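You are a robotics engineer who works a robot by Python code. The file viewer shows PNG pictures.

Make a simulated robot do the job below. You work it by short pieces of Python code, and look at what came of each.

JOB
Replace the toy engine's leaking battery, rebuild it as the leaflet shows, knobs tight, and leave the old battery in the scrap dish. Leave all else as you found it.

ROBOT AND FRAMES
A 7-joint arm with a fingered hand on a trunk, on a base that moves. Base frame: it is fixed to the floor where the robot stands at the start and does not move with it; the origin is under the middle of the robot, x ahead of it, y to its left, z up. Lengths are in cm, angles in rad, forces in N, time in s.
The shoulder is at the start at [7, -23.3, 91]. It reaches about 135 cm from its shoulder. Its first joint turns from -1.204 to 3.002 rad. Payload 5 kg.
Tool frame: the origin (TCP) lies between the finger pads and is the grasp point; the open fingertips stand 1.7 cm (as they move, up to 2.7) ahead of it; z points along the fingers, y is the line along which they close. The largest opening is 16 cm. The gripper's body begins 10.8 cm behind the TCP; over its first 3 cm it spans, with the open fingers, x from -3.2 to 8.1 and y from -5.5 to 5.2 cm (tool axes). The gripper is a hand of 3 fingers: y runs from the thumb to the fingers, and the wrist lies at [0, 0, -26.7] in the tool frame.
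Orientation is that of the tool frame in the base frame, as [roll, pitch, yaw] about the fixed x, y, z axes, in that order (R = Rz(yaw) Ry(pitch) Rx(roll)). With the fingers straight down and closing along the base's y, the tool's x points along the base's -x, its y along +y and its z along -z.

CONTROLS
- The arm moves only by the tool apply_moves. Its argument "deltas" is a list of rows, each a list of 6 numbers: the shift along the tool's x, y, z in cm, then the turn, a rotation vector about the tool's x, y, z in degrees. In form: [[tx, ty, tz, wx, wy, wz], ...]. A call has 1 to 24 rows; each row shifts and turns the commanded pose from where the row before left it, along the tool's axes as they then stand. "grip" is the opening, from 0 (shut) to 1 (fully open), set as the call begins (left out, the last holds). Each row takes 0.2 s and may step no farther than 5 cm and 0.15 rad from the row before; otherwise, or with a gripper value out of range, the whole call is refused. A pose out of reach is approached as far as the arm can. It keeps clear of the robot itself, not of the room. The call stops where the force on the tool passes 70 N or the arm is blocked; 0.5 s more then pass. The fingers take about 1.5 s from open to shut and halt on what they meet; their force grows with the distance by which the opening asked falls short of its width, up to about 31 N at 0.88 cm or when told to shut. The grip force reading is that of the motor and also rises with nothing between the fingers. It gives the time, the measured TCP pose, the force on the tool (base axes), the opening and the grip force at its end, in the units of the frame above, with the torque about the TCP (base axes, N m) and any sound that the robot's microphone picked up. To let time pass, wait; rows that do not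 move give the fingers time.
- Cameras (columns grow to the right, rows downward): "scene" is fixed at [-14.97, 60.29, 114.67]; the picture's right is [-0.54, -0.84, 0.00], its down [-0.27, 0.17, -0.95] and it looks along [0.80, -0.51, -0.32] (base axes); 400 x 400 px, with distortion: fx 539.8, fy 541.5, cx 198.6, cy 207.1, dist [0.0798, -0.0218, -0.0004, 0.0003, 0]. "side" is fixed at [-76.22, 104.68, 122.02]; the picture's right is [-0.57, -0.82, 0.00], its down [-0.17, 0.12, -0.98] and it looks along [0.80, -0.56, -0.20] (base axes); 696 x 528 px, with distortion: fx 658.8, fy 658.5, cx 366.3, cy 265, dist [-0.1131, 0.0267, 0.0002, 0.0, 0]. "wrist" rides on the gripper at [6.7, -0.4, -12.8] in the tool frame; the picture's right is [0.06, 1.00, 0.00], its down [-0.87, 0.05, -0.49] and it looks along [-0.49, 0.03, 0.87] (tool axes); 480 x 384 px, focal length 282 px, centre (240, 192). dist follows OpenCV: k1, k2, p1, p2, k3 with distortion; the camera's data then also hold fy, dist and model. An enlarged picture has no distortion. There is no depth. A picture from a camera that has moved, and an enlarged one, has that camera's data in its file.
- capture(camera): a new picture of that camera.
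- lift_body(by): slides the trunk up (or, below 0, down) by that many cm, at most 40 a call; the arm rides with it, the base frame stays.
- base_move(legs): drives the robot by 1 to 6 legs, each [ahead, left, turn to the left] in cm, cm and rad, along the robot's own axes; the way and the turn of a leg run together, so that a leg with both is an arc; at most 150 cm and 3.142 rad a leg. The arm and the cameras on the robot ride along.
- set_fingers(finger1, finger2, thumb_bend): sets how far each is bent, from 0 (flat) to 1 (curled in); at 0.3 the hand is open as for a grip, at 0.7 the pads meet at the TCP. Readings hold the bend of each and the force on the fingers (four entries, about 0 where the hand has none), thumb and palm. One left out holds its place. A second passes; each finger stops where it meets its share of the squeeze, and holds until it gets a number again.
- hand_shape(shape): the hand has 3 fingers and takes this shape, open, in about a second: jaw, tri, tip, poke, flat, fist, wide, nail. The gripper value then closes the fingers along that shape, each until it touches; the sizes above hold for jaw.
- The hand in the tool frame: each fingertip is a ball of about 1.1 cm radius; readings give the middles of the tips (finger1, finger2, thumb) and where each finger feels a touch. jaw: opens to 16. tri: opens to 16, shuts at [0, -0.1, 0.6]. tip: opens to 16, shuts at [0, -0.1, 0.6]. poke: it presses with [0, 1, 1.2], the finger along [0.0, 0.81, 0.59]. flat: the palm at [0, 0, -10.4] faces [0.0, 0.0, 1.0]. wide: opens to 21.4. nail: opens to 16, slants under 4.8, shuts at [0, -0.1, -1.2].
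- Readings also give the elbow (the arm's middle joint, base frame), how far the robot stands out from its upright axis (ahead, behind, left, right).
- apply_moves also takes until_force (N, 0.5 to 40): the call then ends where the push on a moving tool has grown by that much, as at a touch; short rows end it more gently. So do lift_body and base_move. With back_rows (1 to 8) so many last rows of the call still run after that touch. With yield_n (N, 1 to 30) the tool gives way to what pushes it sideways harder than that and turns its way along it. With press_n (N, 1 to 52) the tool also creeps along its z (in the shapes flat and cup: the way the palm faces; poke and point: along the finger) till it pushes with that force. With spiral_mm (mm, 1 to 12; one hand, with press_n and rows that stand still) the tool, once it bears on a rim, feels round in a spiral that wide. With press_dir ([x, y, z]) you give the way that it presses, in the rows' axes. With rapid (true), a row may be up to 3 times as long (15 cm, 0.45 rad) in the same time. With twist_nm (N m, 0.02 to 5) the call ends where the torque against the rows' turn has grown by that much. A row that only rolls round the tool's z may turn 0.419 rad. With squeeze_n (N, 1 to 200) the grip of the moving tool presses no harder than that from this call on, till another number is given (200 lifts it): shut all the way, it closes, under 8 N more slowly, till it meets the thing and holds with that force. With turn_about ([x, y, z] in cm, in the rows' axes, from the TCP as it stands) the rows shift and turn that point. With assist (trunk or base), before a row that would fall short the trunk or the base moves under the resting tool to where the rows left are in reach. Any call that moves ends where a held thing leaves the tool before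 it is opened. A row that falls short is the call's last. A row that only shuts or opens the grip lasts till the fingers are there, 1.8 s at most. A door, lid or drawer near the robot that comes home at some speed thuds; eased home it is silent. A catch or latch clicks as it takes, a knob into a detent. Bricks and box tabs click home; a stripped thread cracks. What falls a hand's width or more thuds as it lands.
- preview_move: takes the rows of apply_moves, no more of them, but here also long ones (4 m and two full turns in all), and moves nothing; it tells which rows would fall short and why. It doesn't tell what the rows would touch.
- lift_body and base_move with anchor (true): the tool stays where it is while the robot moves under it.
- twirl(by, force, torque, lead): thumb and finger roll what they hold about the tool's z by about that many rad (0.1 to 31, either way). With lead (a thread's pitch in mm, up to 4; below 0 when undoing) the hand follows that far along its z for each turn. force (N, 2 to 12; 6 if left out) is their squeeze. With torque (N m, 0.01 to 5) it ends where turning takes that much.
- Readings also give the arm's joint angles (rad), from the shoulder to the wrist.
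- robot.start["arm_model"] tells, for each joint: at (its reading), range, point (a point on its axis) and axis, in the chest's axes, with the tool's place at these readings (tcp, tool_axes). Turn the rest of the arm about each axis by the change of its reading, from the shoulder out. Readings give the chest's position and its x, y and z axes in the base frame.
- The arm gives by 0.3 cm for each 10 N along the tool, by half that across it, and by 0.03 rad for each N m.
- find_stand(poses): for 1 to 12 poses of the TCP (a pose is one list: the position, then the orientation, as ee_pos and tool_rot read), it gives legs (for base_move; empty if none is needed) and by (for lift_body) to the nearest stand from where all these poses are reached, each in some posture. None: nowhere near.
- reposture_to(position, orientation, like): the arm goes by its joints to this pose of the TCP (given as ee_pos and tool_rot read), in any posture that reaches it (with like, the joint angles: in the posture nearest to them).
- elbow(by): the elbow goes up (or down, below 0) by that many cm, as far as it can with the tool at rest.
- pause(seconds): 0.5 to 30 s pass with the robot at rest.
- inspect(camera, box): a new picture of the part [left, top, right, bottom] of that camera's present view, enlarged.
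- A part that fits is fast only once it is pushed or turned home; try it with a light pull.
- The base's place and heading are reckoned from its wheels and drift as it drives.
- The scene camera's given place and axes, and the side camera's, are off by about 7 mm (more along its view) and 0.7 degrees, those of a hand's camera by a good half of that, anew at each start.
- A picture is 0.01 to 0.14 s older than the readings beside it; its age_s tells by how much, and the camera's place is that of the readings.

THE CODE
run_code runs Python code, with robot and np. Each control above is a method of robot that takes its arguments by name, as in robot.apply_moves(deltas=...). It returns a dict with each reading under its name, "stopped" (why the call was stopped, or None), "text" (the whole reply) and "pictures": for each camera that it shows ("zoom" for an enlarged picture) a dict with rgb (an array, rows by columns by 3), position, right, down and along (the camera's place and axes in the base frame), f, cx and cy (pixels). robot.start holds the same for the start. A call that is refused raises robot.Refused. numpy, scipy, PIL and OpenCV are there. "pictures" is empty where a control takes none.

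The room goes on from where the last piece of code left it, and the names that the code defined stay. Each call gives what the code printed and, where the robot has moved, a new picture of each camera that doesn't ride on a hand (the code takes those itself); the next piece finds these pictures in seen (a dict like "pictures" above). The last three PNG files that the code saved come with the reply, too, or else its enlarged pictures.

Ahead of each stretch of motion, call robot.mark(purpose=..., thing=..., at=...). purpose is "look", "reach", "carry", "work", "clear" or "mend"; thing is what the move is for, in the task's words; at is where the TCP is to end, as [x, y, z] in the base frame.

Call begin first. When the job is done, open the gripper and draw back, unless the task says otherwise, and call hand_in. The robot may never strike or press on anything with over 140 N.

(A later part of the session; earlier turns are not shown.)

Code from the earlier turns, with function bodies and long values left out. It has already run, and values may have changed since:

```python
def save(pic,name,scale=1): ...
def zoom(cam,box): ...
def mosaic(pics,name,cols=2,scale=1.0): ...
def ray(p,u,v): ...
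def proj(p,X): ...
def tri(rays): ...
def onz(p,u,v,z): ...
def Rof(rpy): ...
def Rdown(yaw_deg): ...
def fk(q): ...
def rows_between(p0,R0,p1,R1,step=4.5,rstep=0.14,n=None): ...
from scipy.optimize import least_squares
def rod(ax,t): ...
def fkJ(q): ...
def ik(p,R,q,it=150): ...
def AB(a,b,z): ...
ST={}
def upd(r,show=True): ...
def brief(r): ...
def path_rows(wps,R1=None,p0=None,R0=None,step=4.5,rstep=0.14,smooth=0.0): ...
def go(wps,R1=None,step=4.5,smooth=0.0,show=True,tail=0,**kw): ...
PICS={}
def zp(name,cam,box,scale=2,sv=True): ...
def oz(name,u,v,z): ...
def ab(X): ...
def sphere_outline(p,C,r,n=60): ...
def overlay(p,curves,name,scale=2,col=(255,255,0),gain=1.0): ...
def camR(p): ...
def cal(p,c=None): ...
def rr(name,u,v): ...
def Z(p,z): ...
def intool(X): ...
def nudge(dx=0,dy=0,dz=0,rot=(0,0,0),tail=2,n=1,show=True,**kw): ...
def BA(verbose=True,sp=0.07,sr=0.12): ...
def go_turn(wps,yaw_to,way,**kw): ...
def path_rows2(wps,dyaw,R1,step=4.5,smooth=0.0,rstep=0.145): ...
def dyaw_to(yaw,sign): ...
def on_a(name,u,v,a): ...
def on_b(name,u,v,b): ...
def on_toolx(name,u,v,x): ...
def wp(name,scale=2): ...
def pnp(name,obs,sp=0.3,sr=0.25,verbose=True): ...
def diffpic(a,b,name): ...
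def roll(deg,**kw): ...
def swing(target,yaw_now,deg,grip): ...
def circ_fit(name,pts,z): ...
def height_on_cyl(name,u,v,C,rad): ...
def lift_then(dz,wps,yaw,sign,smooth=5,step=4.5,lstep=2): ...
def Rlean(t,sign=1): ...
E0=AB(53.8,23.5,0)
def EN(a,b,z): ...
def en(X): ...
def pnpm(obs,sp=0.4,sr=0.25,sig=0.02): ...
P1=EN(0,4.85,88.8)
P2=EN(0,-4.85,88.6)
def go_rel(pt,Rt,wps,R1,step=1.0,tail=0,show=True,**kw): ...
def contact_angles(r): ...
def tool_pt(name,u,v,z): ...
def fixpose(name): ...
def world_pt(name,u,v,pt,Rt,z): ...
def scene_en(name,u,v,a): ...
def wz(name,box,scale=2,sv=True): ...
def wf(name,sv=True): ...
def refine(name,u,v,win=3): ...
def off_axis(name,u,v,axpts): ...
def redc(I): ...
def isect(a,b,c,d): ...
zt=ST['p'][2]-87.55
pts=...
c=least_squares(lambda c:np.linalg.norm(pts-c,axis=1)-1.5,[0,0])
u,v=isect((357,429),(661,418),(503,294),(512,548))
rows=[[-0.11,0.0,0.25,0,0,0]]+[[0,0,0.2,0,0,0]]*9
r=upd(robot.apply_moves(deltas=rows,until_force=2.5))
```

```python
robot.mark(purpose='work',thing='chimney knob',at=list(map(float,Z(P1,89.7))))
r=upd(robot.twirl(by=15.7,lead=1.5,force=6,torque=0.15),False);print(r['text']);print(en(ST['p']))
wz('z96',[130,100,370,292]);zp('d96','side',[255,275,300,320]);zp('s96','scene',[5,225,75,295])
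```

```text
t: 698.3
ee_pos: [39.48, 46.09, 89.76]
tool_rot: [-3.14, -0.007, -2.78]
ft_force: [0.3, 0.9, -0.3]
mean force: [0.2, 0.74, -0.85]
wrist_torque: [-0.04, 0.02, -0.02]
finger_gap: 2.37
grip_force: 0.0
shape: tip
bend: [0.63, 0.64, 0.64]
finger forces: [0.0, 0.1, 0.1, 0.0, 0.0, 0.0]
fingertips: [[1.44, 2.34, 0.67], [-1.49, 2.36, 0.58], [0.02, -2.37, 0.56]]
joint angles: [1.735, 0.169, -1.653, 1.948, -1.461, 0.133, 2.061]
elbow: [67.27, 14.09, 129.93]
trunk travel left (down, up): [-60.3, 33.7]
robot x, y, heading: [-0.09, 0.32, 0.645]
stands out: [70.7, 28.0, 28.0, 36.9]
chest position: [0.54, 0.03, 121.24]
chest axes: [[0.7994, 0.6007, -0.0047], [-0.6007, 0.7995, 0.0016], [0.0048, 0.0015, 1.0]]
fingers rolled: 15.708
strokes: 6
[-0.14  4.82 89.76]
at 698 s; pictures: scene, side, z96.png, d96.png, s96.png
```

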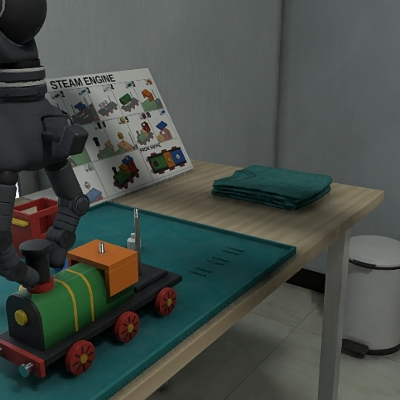

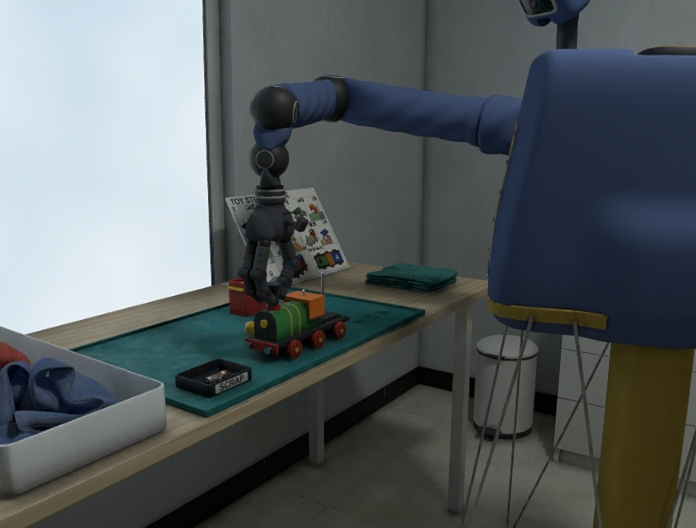

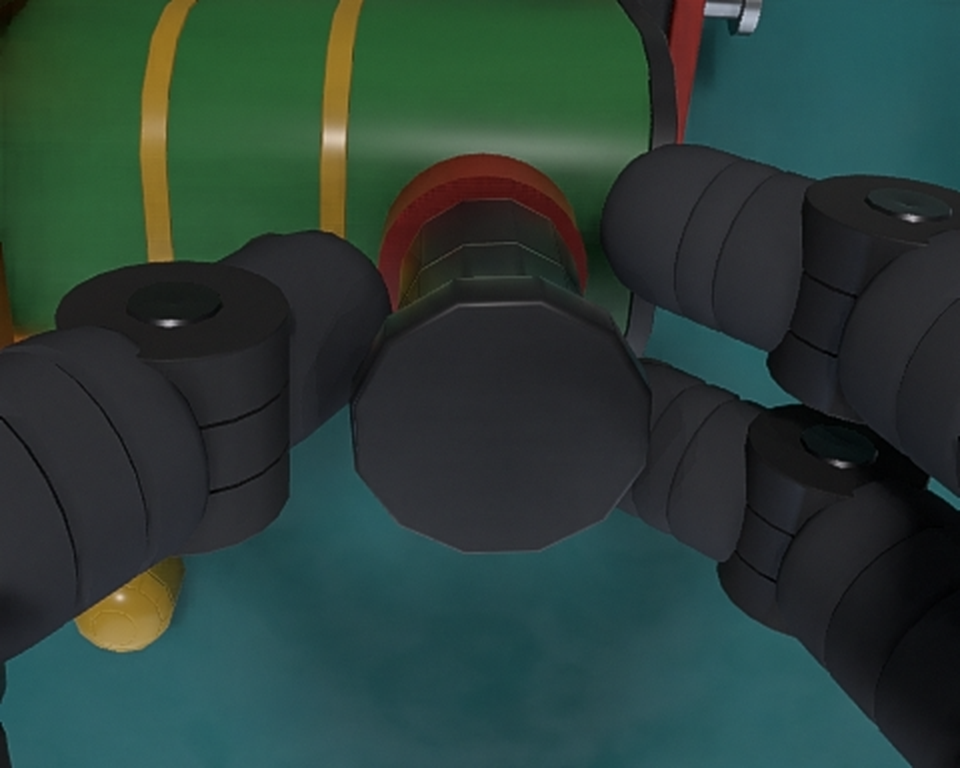

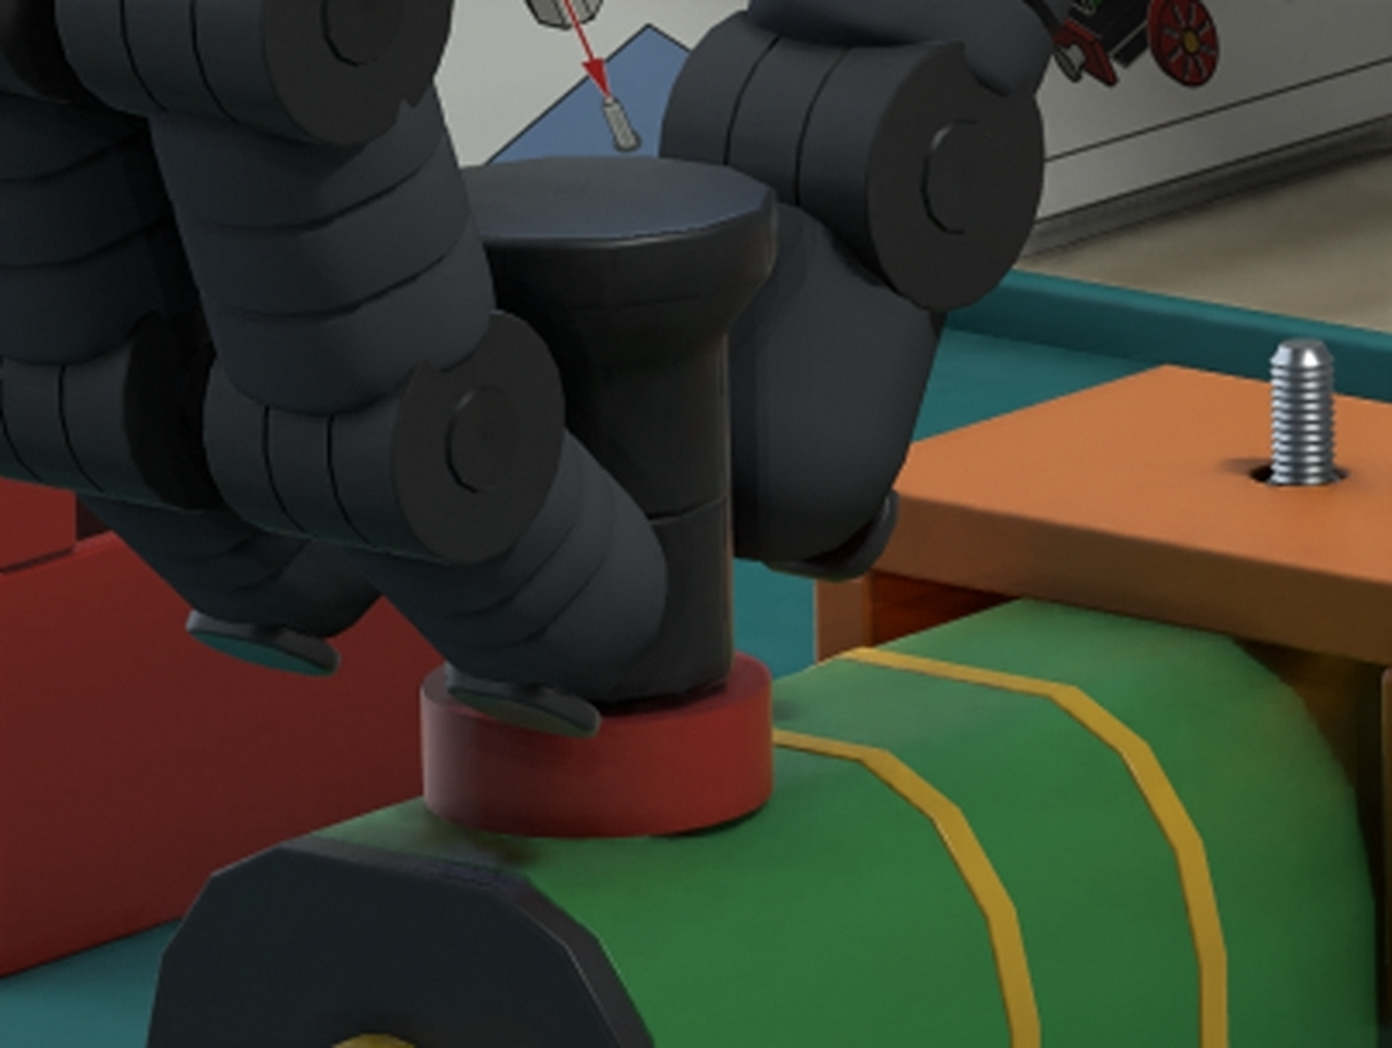

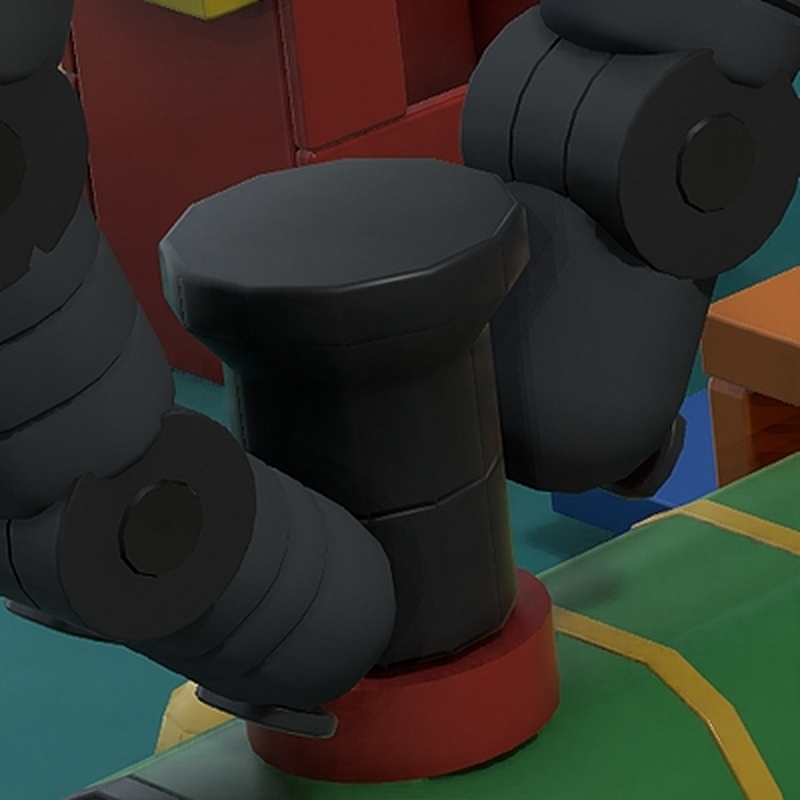

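```python
am=robot.start['arm_model'];print([j['range'] for j in (am['joints'] if isinstance(am,dict) and 'joints' in am else am)] if True else 0)
u,v=isect((351,413),(652,443),(541,305),(466,551));print(tool_pt('z96',u,v,-2.05))
```

```text
Traceback (most recent call last):
  File "code134", line 1, in <module>
    am=robot.start['arm_model'];print([j['range'] for j in (am['joints'] if isinstance(am,dict) and 'joints' in am else am)] if True else 0)
                                       ~^^^^^^^^^
TypeError: string indices must be integers, not 'str'
at 698 s; pictures: none, as the robot has not moved
```

```python
print(robot.start['arm_model'])
u,v=isect((351,413),(652,443),(541,305),(466,551));print(tool_pt('z96',u,v,-2.05))
```

```text
{'at': [2.56965, 0.52761, -2.45899, 1.46102, -1.46224, 0.82729, 0.59044], 'range': [[-1.15192, 2.96706], [-0.40143, 2.56563], [-2.56563, 2.56563], [0.03491, 2.51327], [-1.46608, 1.46608], [-2.00713, 2.00713], [-3.00197, 3.00197]], 'point': [[6.63, -14.16, 0.14], [6.63, -22.96, 0.17], [14.46, -31.39, 12.48], [35.84, -49.02, 40.62], [74.18, -30.49, 40.41], [78.08, -36.3, 34.1], [78.12, -36.34, 28.6]], 'axis': [[0.0, -1.0, 0.004], [0.843, -0.0022, -0.5379], [0.4647, -0.5005, 0.7304], [-0.3217, 0.6731, 0.6659], [0.3715, -0.5572, 0.7426], [0.8309, 0.5564, 0.0018], [0.0069, -0.0071, -1.0]], 'slides': [False, False, False, False, False, False, False], 'tcp': [78.27, -36.49, 7.43], 'tool_axes': [[-1.0, 0.0004, -0.0069], [0.0004, 1.0, -0.0071], [0.0069, -0.0071, -1.0]]}
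[ 0.01  0.07 -2.05]
at 698 s; pictures: none, as the robot has not moved
```

```python
r=upd(robot.elbow(by=10),False);print(en(ST['p']),r['text'].split('joint angles')[1][:60])
r=upd(robot.twirl(by=12.5,lead=1.8,force=7,torque=0.15),False);print(r['text']);print(en(ST['p']))
wz('z97',[130,100,370,292]);zp('d97','side',[255,275,300,320]);zp('s97','scene',[5,225,75,295])
```

```text
[-0.18  4.8  89.73] : [1.909, 0.14, -1.852, 1.969, -1.232, 0.222, 2.103]
elbow: 
t: 740.5
ee_pos: [39.6, 45.98, 89.25]
tool_rot: [3.126, -0.007, -1.104]
ft_force: [1.0, 0.9, -0.2]
mean force: [0.85, -0.65, 0.07]
wrist_torque: [0.01, -0.01, 0.02]
finger_gap: 1.77
grip_force: 0.0
shape: tip
bend: [0.69, 0.66, 0.64]
finger forces: [0.4, 0.0, 0.1, 0.0, 2.3, 0.1]
fingertips: [[1.5, 1.32, 0.56], [-1.51, 1.9, 0.73], [0.03, -2.35, 0.52]]
touch: [[0.75, 0.72, 0.49], -, [-0.11, -1.32, 0.18]]
joint angles: [1.777, 0.166, -1.71, 1.948, -1.401, 0.164, 0.391]
elbow: [66.56, 13.99, 132.23]
trunk travel left (down, up): [-60.3, 33.7]
robot x, y, heading: [-0.09, 0.32, 0.645]
stands out: [70.5, 28.0, 28.0, 36.9]
chest position: [0.56, 0.04, 121.23]
chest axes: [[0.7994, 0.6007, -0.0049], [-0.6007, 0.7995, 0.0016], [0.0049, 0.0016, 1.0]]
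fingers rolled: 4.485
strokes: 5
stopped: the twist at the wrist rose to the torque asked for
[-0.07  4.67 89.25]
at 741 s; pictures: scene, side, z97.png, d97.png, s97.png
```

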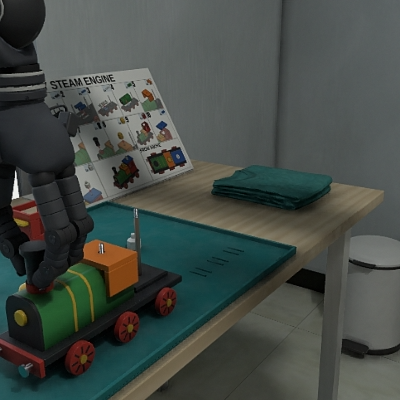

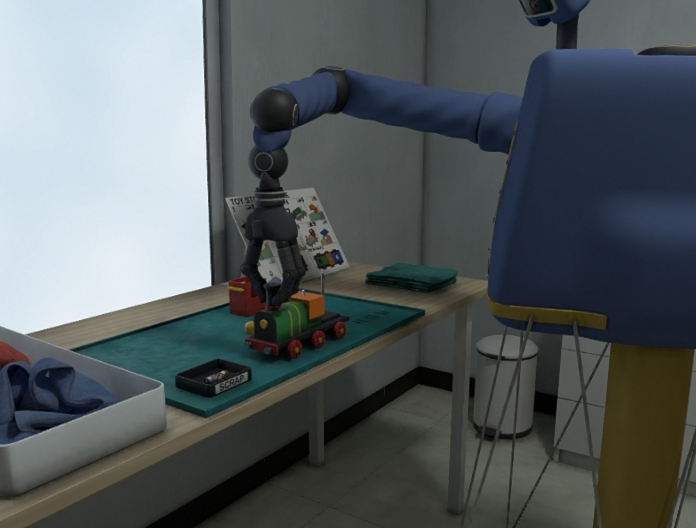

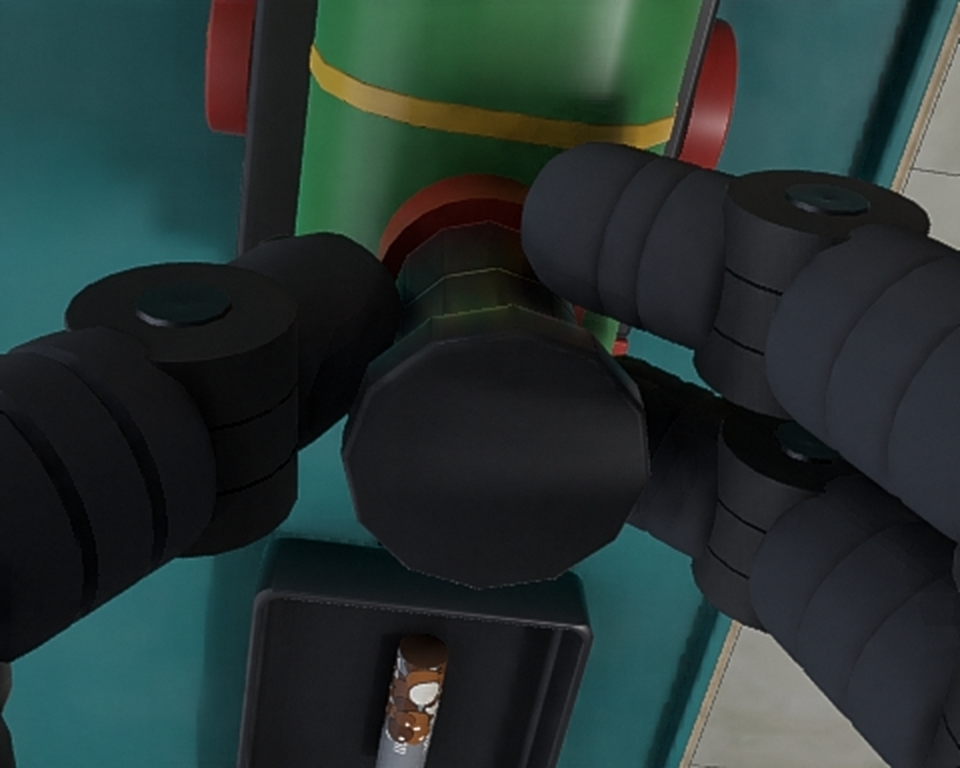

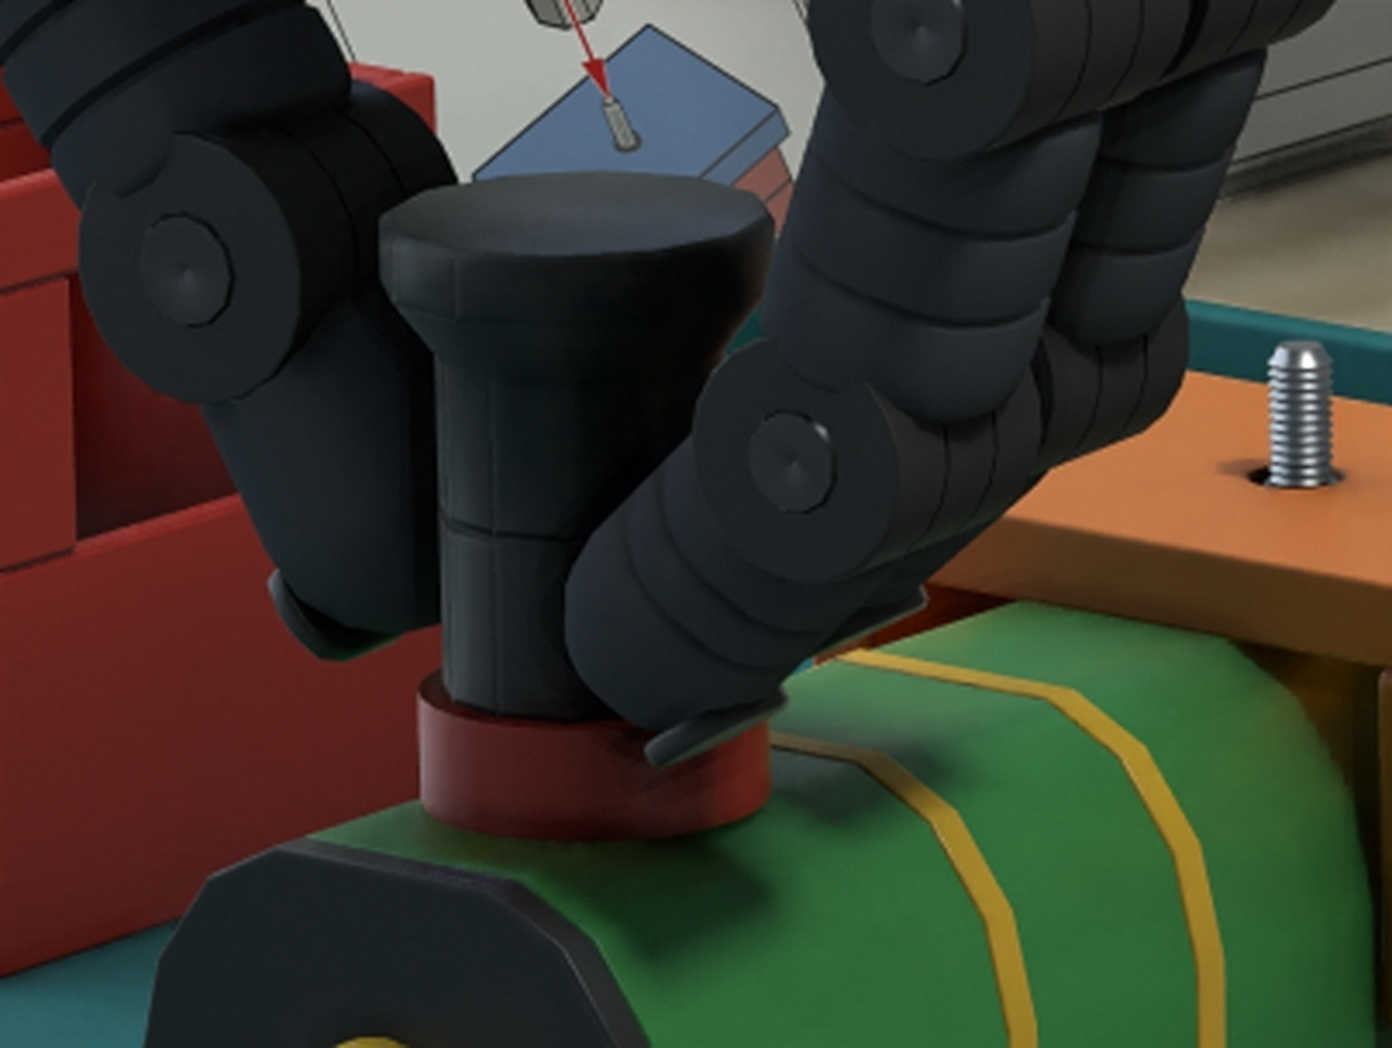

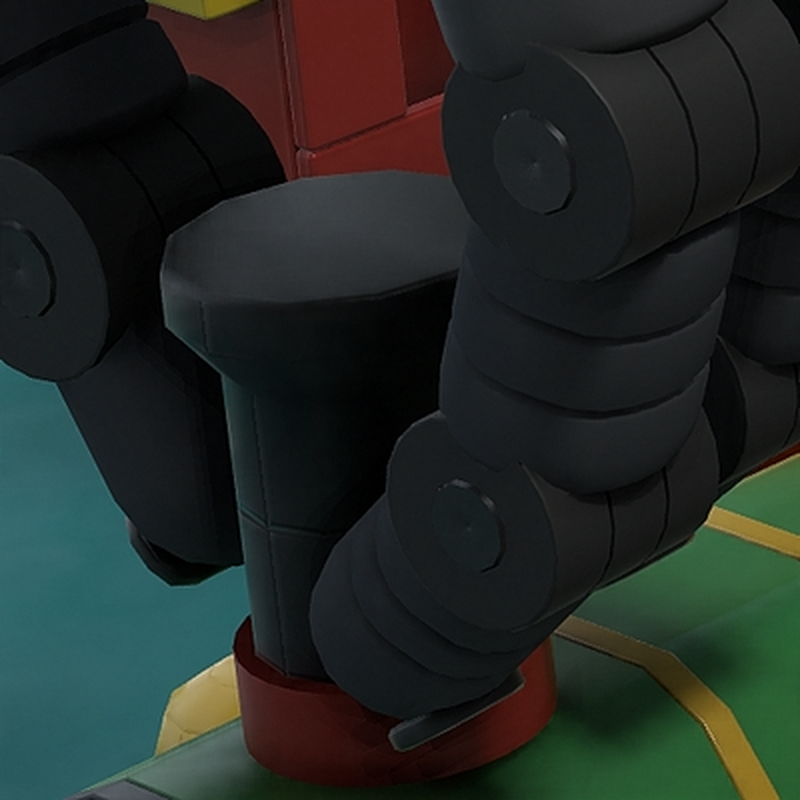

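```python
for n in ['s4','s5','s6','s7','s8','s19','s20a','s20','s20b','s21','s22','s25','s26','s27','s28']:
    p=PICS[n];print(n,round(p['f'],1),round(p['cx'],1),round(p['cy'],1),np.round(p['along'],3),np.round(en(p['tp']),2))
mosaic([PICS[n] for n in ['s5','s6','s7','s8']],'a.png',2,1.3)
mosaic([PICS[n] for n in ['s19','s20a','s20','s20b','s21','s22']],'b.png',3,1.1)
mosaic([PICS[n] for n in ['s25','s26','s27','s28']],'c.png',2,1.3)
```

```text
s4 3094.0 563.8 211.9 [ 0.8  -0.51 -0.32] [ -0.38 -11.27  92.13]
s5 3094.0 563.8 211.9 [ 0.8  -0.51 -0.32] [ -0.3  -11.57  92.04]
s6 3094.0 563.8 211.9 [ 0.8  -0.51 -0.32] [ -0.23 -11.39  92.46]
s7 3094.0 563.8 211.9 [ 0.8  -0.51 -0.32] [ -0.14 -11.67  93.02]
s8 3094.0 563.8 268.9 [ 0.8  -0.51 -0.32] [ -0.15 -11.7   97.51]
s19 2410.9 616.3 76.1 [ 0.8  -0.51 -0.32] [ 0.15 -4.89 90.62]
s20a 1090.2 397.1 34.5 [ 0.8  -0.51 -0.32] [-0.16 -4.92 89.21]
s20 2410.9 616.3 76.1 [ 0.8  -0.51 -0.32] [-0.07 -4.82 89.17]
s20b 1090.2 397.1 34.5 [ 0.8  -0.51 -0.32] [-0.07 -4.82 89.17]
s21 2410.9 616.3 76.1 [ 0.8  -0.51 -0.32] [-0.04 -5.03 89.48]
s22 2410.9 616.3 76.1 [ 0.8  -0.51 -0.32] [ 0.15 -4.97 90.29]
s25 2419.8 882.8 -57.4 [ 0.8  -0.51 -0.32] [-0.17  5.08 96.16]
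s26 2419.8 882.8 -57.4 [ 0.8  -0.51 -0.32] [-0.02  4.74 89.63]
s27 2419.8 882.8 -57.4 [ 0.8  -0.51 -0.32] [-0.18  4.8  89.95]
s28 2419.8 882.8 -57.4 [ 0.8  -0.51 -0.32] [-0.08  4.98 90.8 ]
at 741 s; pictures: a.png, b.png, c.png
```

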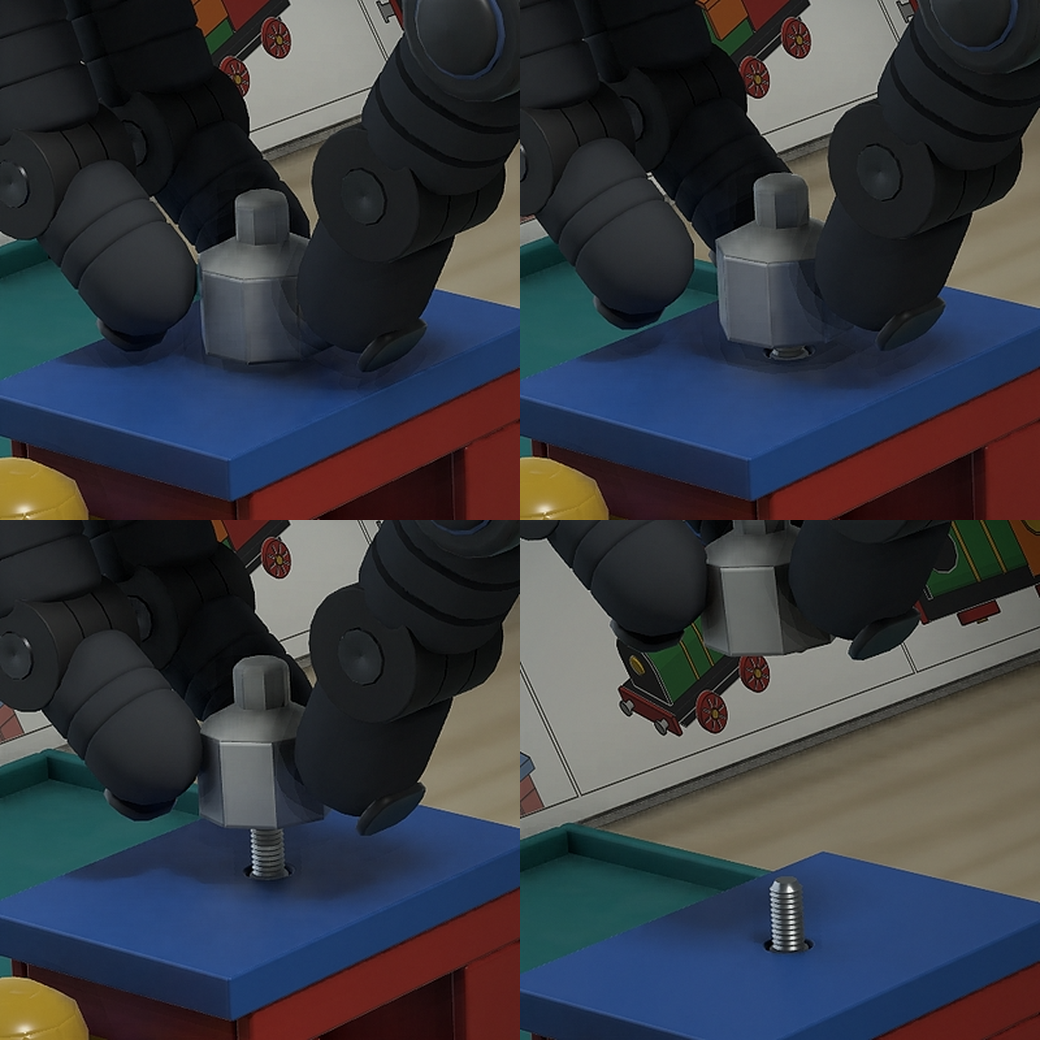

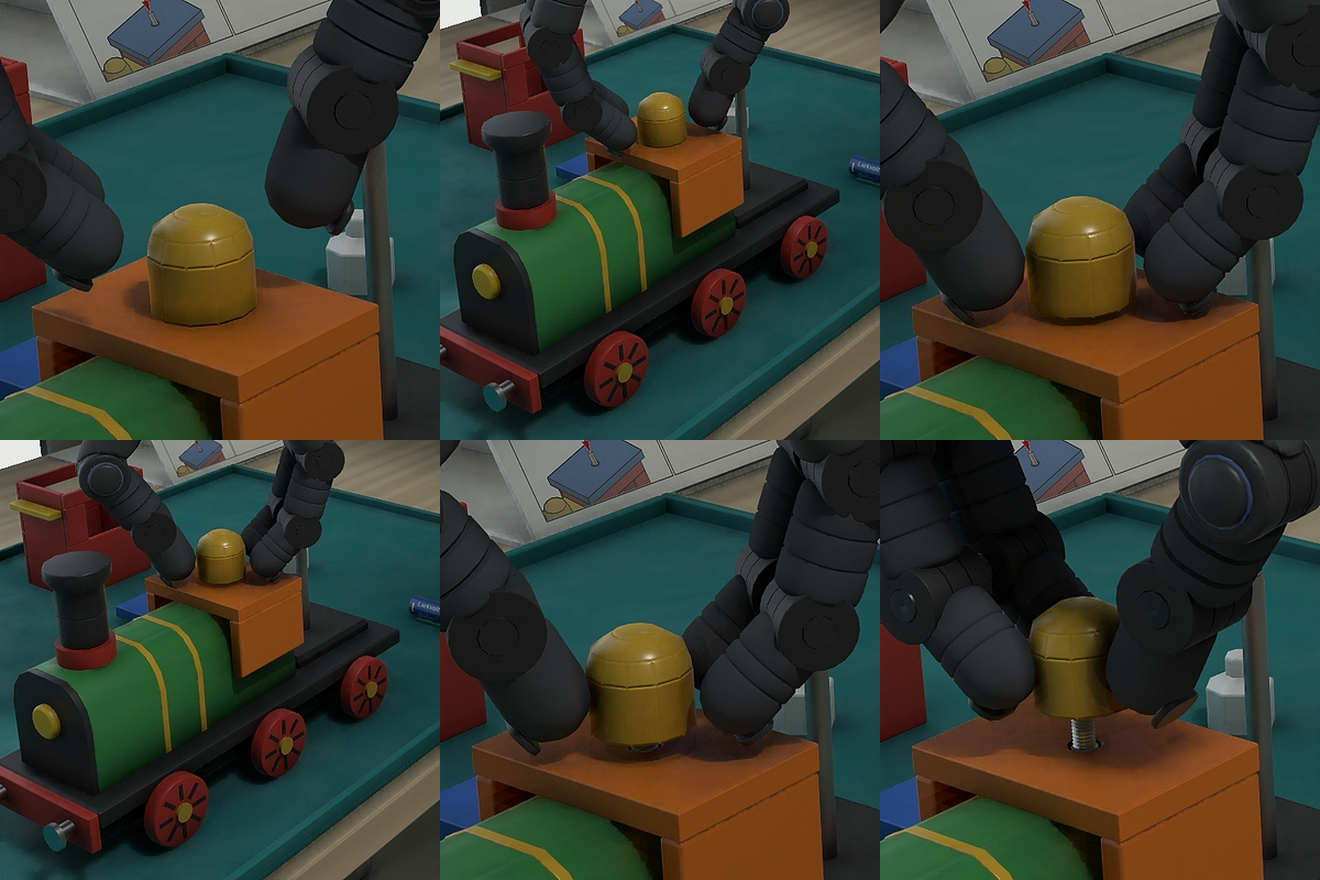

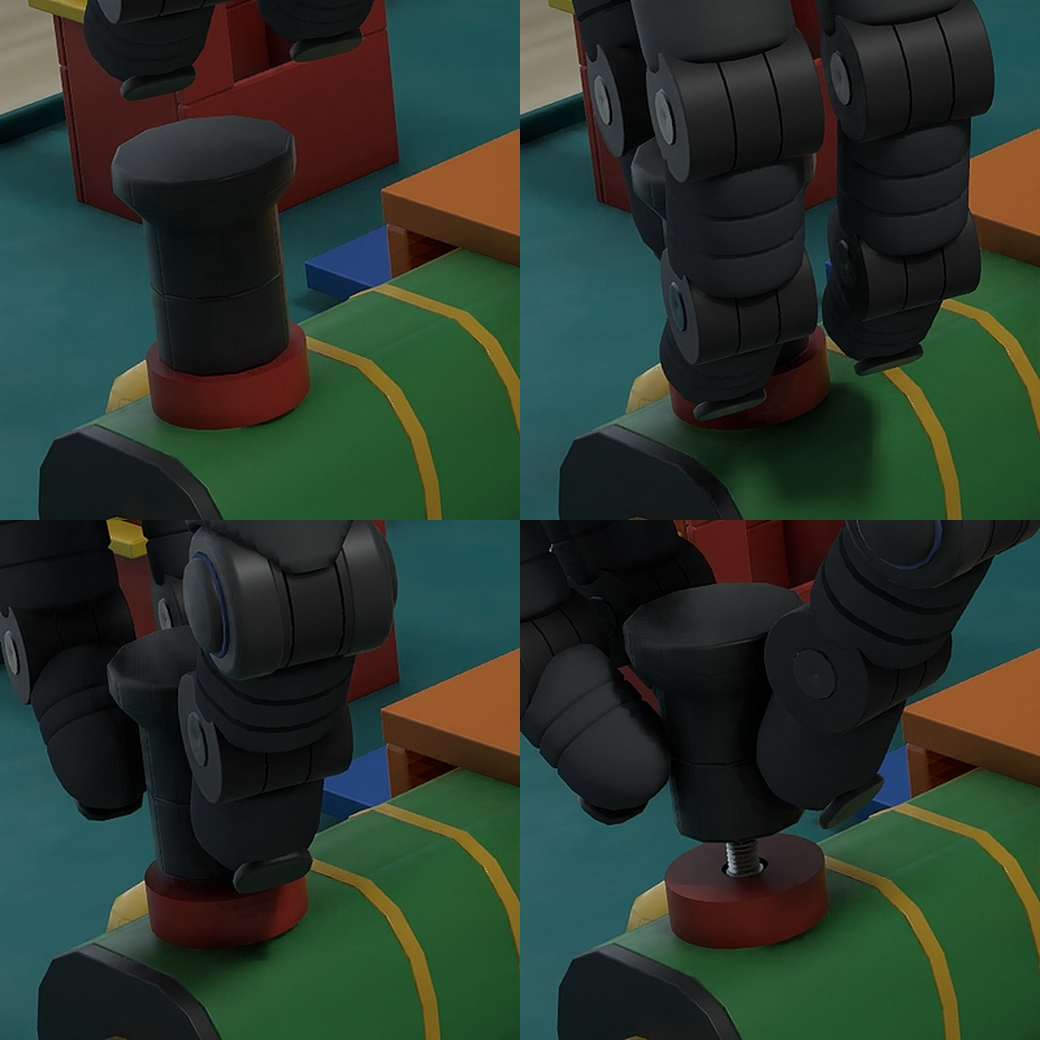

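```python
robot.mark(purpose='clear',thing='chimney knob',at=list(map(float,Z(ST['p'],95))))
r=upd(robot.apply_moves(deltas=[[0]*6,[0,0,-0.2,0,0,0]]+[[0,0,-1.5,0,0,0]]*2,grip=0.31),False)
pk=AB(68,19.8,78.4)
robot.mark(purpose='reach',thing='dome knob',at=list(map(float,pk)))
rows=path_rows([Z(ST['p'],95.5),Z(pk,94),Z(pk,82.3)],Rdown(346.6),smooth=4,step=3.5)+[[0]*6]*2
r=upd(robot.apply_moves(deltas=rows,grip=0.26));print(en(ST['p']),r['text'].split('joint angles')[1][:90])
wz('z98',[130,100,370,292]);zp('s98','scene',[0,220,90,310]);save(PICS['s25'],'a.png',2)
```

```text
t 744.6 p [55.77, 43.01, 82.24] rot [-3.14, 0.0, -0.237] F [0.3, 0.0, -0.2] T [0.01, 0.01, 0.0] gap 4.25 gf 0.1 ff [0.0, 0.0, 0.0, 0.0, 0.1, 0.0] stop None ['mean force: [0.5, -0.06, -0.92]', "joints allow a turn about the tool's z of: [3.84, -2.443]"]
[13.9  -3.99 82.24] : [1.908, 0.283, -2.091, 1.859, -1.08, 0.188, -0.721]
elbow: [69.07, 7.03, 137.51]
joints
at 745 s; pictures: scene, side, z98.png, s98.png, a.png
```

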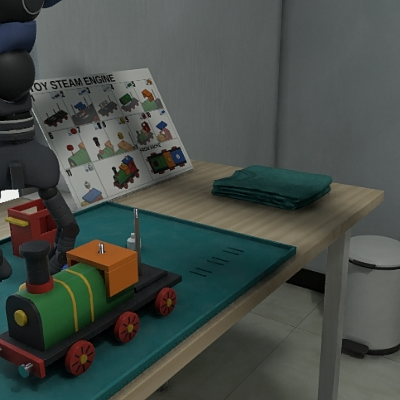

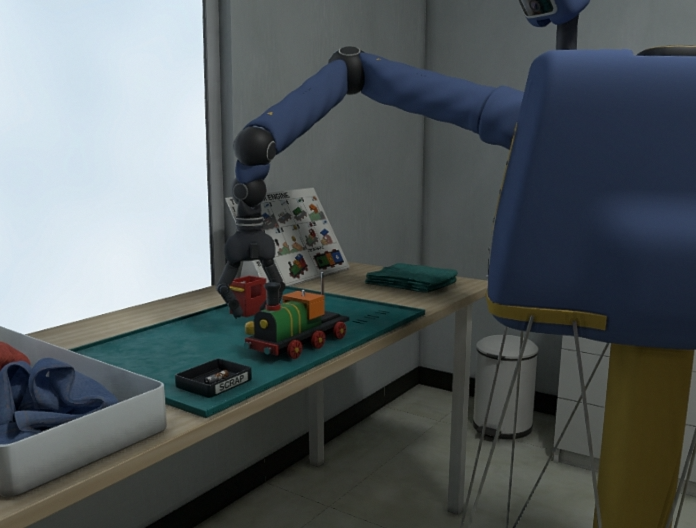

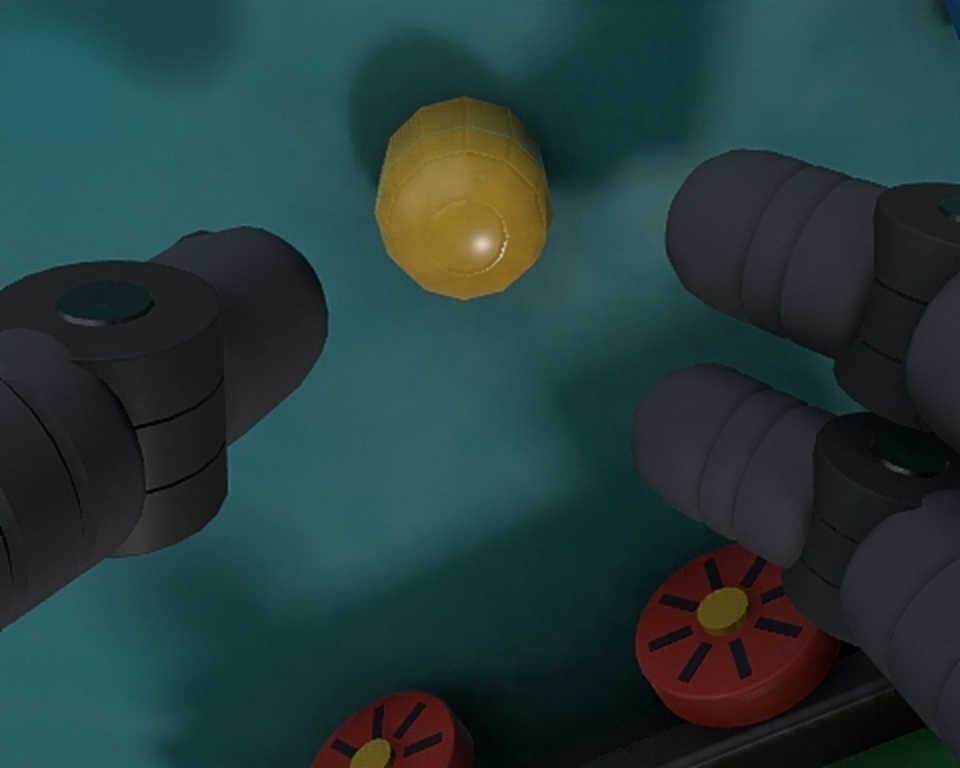

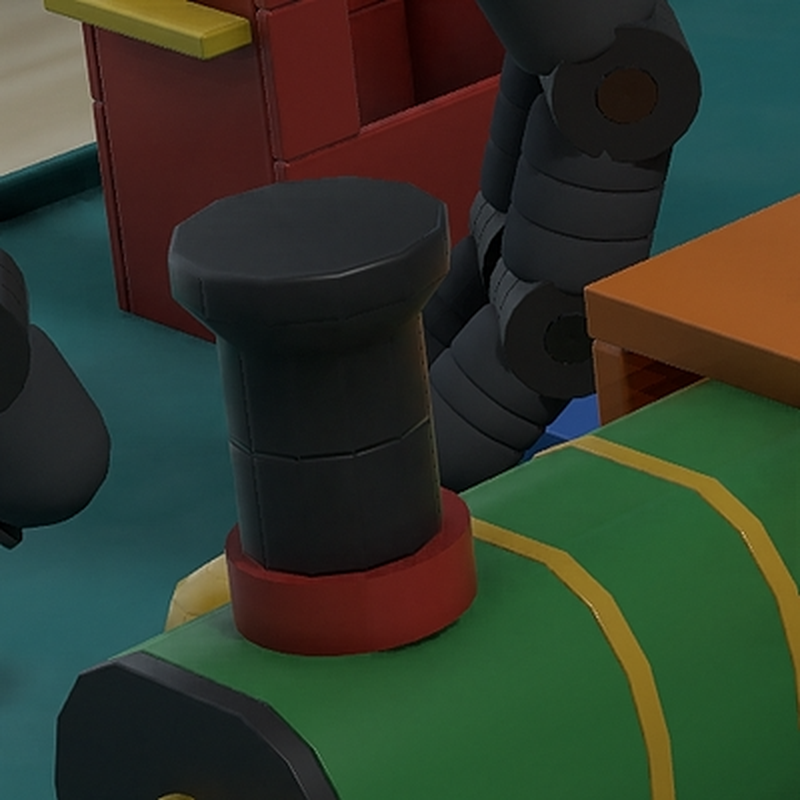

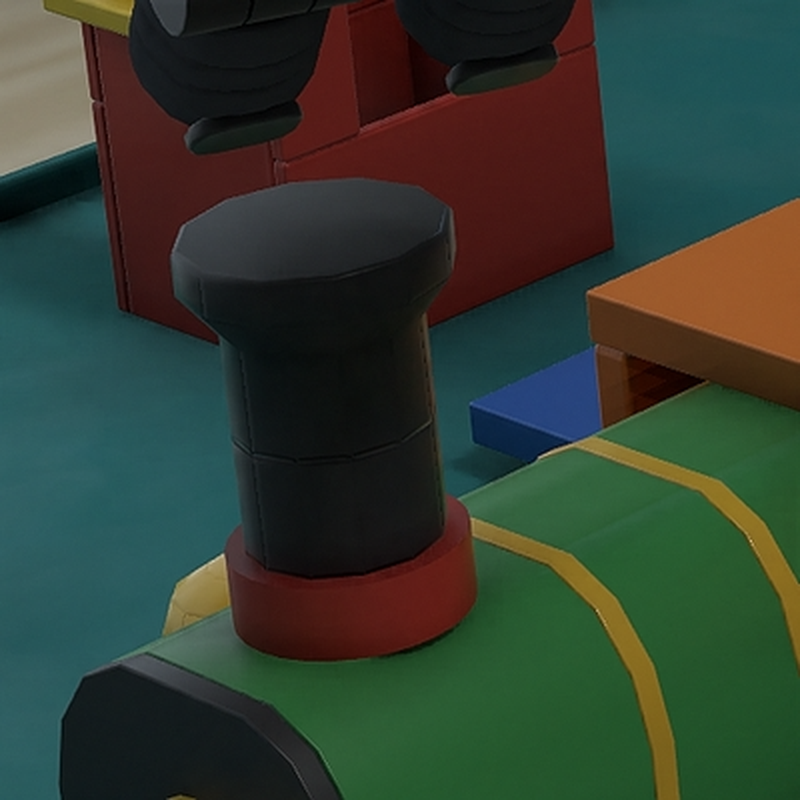

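```python
z0=0.5*(ST['p'][2]+PICS['z98']['tp'][2]);print(z0)
a=tool_pt('z98',468,236,z0-79.35);b=tool_pt('z98',464,96,z0-76.66);c=tool_pt('z98',375,207,z0-78.2);d=tool_pt('z98',553,213,z0-78.2);print(a,b,c,d,(c+d)/2)
dx=np.mean([a[0],b[0]-1.35]);dy=np.mean([a[1],b[1],(c[1]+d[1])/2])
dz=z0-78.42
r=upd(robot.apply_moves(deltas=[[dx,dy,dz-2.0,0,0,0],[0,0,0.8,0,0,0],[0,0,0.5,0,0,0],[0,0,0.4,0,0,0],[0,0,0.3,0,0,0],[0]*6],grip=0.23,until_force=2.0));print(en(ST['p']))
wz('z99',[130,100,370,292])
```

```text
82.27859085358097
[ 0.22 -0.23  2.93] [ 1.55 -0.34  5.62] [ 0.14 -1.66  4.08] [0.22 1.13 4.08] [ 0.18 -0.27  4.08]
t 747.1 p [56.07, 43.51, 78.46] rot [3.141, 0.002, -0.239] F [-0.4, -0.5, 1.2] T [-0.03, 0.02, 0.02] gap 3.68 gf 0.1 ff [0.0, 1.5, 0.1, 0.0, 0.0, 0.1] stop stopped in row 6: the force on the tool changed by as much as was asked; the commanded pose now lies on the row's line, as far along as the tool got ['touch: [-, [-1.41, 2.78, 1.89], -]', "joints allow a turn about the tool's z of: [3.84, -2.443]", "stopped in row 6: the force on the tool changed by as much as was asked; the commanded pose now lies on the row's line, as far along as the tool got"]
[14.36 -3.64 78.46]
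at 747 s; pictures: scene, side, z99.png
```

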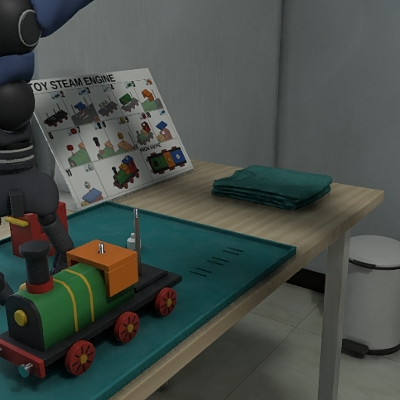

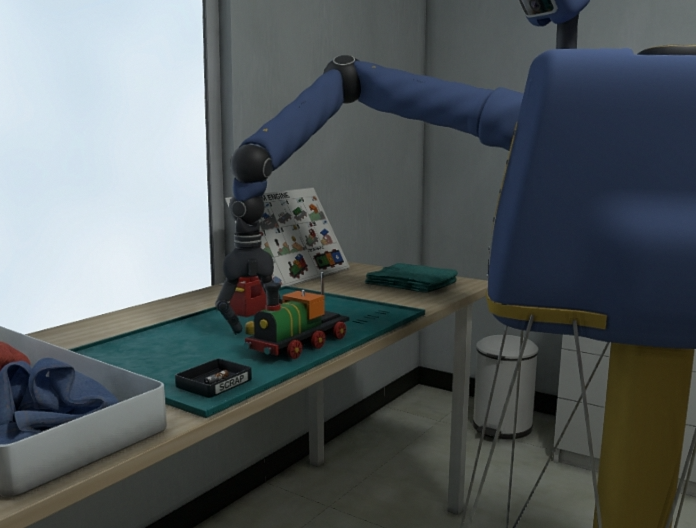

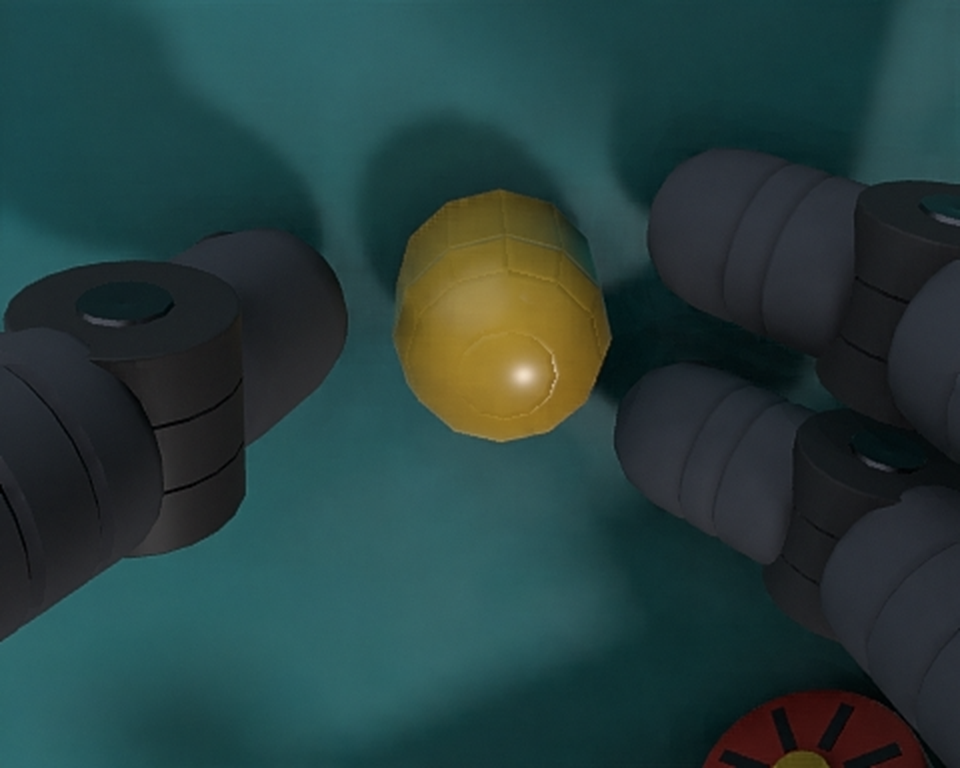

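```python
a=tool_pt('z99',508,375,-0.9);b=tool_pt('z99',500,189,1.8);print(a,b)
r=upd(robot.apply_moves(deltas=[[0,0.08,-0.04,0,0,0]]+[[0]*6]*4,grip=0.0,squeeze_n=9));print(en(ST['p']),r['fingertips'],contact_angles(r))
robot.mark(purpose='carry',thing='dome knob',at=list(map(float,Z(P2,89.8))))
r=upd(robot.apply_moves(deltas=[[0,0,-0.5,0,0,0],[0,0,-1.0,0,0,0]]));print(r['fingertips'],contact_angles(r))
wz('z100',[130,100,370,292])
```

```text
[ 0.04  0.18 -0.9 ] [1.38 0.08 1.8 ]
t 748.9 p [56.0, 43.55, 78.48] rot [-3.14, 0.0, -0.239] F [1.0, 0.4, -0.4] T [-0.02, -0.02, 0.0] gap 1.76 gf 9.1 ff [4.1, 3.7, 0.0, 0.1, 7.9, 0.0] stop None ['mean force: [-0.07, 0.25, 0.07]', 'touch: [[0.97, 1.25, 0.33], [-0.86, 1.24, 0.44], [0.0, -1.13, 0.32]]', "joints allow a turn about the tool's z of: [3.84, -2.443]"]
[14.31 -3.57 78.48] [[1.48, 1.89, 0.63], [-1.57, 1.74, 0.58], [0.04, -2.0, 0.41]] [-25.1, -15.6, -5.9]
t 749.7 p [56.03, 43.18, 79.97] rot [-3.14, 0.002, -0.239] F [-0.6, -0.9, -0.2] T [0.01, -0.02, -0.04] gap 1.76 gf 9.5 ff [4.1, 3.7, 0.0, 0.1, 7.9, 0.0] stop None ['touch: [[0.98, 1.36, 0.21], [-0.88, 1.18, 0.41], [0.04, -1.15, 0.26]]', "joints allow a turn about the tool's z of: [3.84, -2.443]"]
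[[1.48, 1.89, 0.63], [-1.57, 1.74, 0.58], [0.04, -2.0, 0.41]] [-38.4, -16.9, -10.0]
at 750 s; pictures: scene, side, z100.png
```

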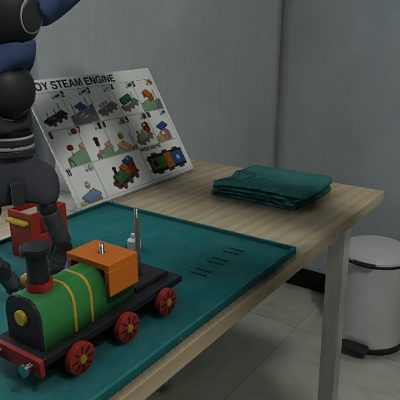

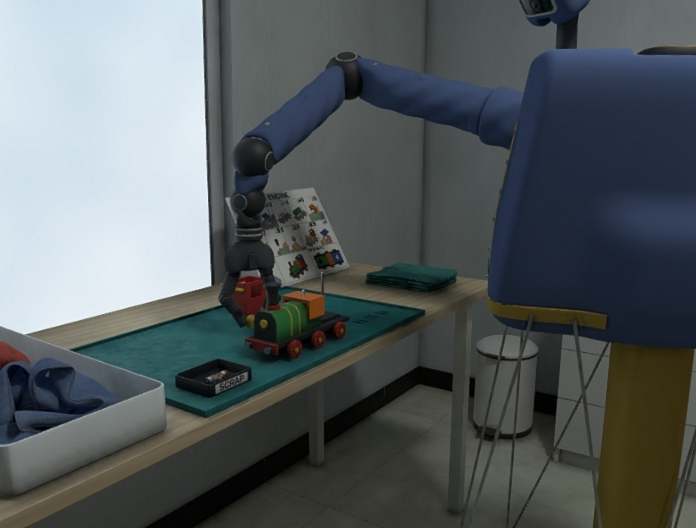

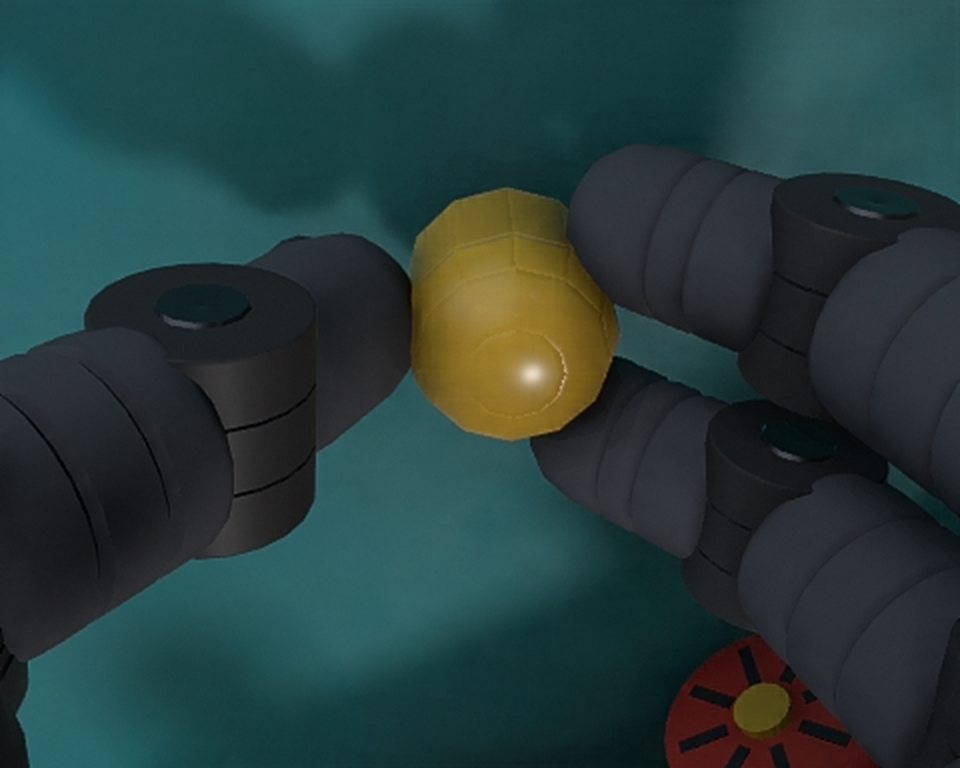

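```python
a=tool_pt('z100',518,373,-0.9);b=tool_pt('z100',509,187,1.8);print(a,b)
hd=np.array([np.mean([a[0],b[0]-1.35]),np.mean([a[1],b[1]+0.08]),0]);print(hd)
Rt=Rdown(346.6);T=P2+EN(0.0,0.02,0)-E0-Rt@hd
rows=path_rows([Z(ST['p'],94.3),Z(T,94.3),Z(T,91.3)],Rt,step=2.5,smooth=2.0)
r=upd(robot.apply_moves(deltas=rows+[[0]*6]*2));print(en(ST['p']),r['fingertips'],contact_angles(r))
wf('w101');zp('d101','side',[285,270,330,315]);zp('s101','scene',[65,205,135,275])
```

```text
[ 0.08  0.29 -0.9 ] [1.41 0.2  1.8 ]
[0.07 0.29 0.  ]
t 752.6 p [42.89, 37.54, 91.32] rot [-3.14, 0.0, -0.239] F [0.4, 0.2, 0.2] T [-0.02, -0.01, 0.02] gap 1.74 gf 9.1 ff [4.2, 3.7, 0.1, 0.0, 7.8, 0.0] stop None ['mean force: [-0.02, 0.41, -0.55]', 'touch: [[0.96, 1.3, 0.29], [-0.93, 1.14, 0.4], [-0.05, -1.13, 0.11]]', "joints allow a turn about the tool's z of: [3.491, -2.618]"]
[-0.09 -4.39 91.32] [[1.48, 1.89, 0.63], [-1.57, 1.74, 0.58], [0.04, -2.0, 0.41]] [-30.0, -16.7, -19.0]
at 753 s; pictures: scene, side, w101.png, d101.png, s101.png
```

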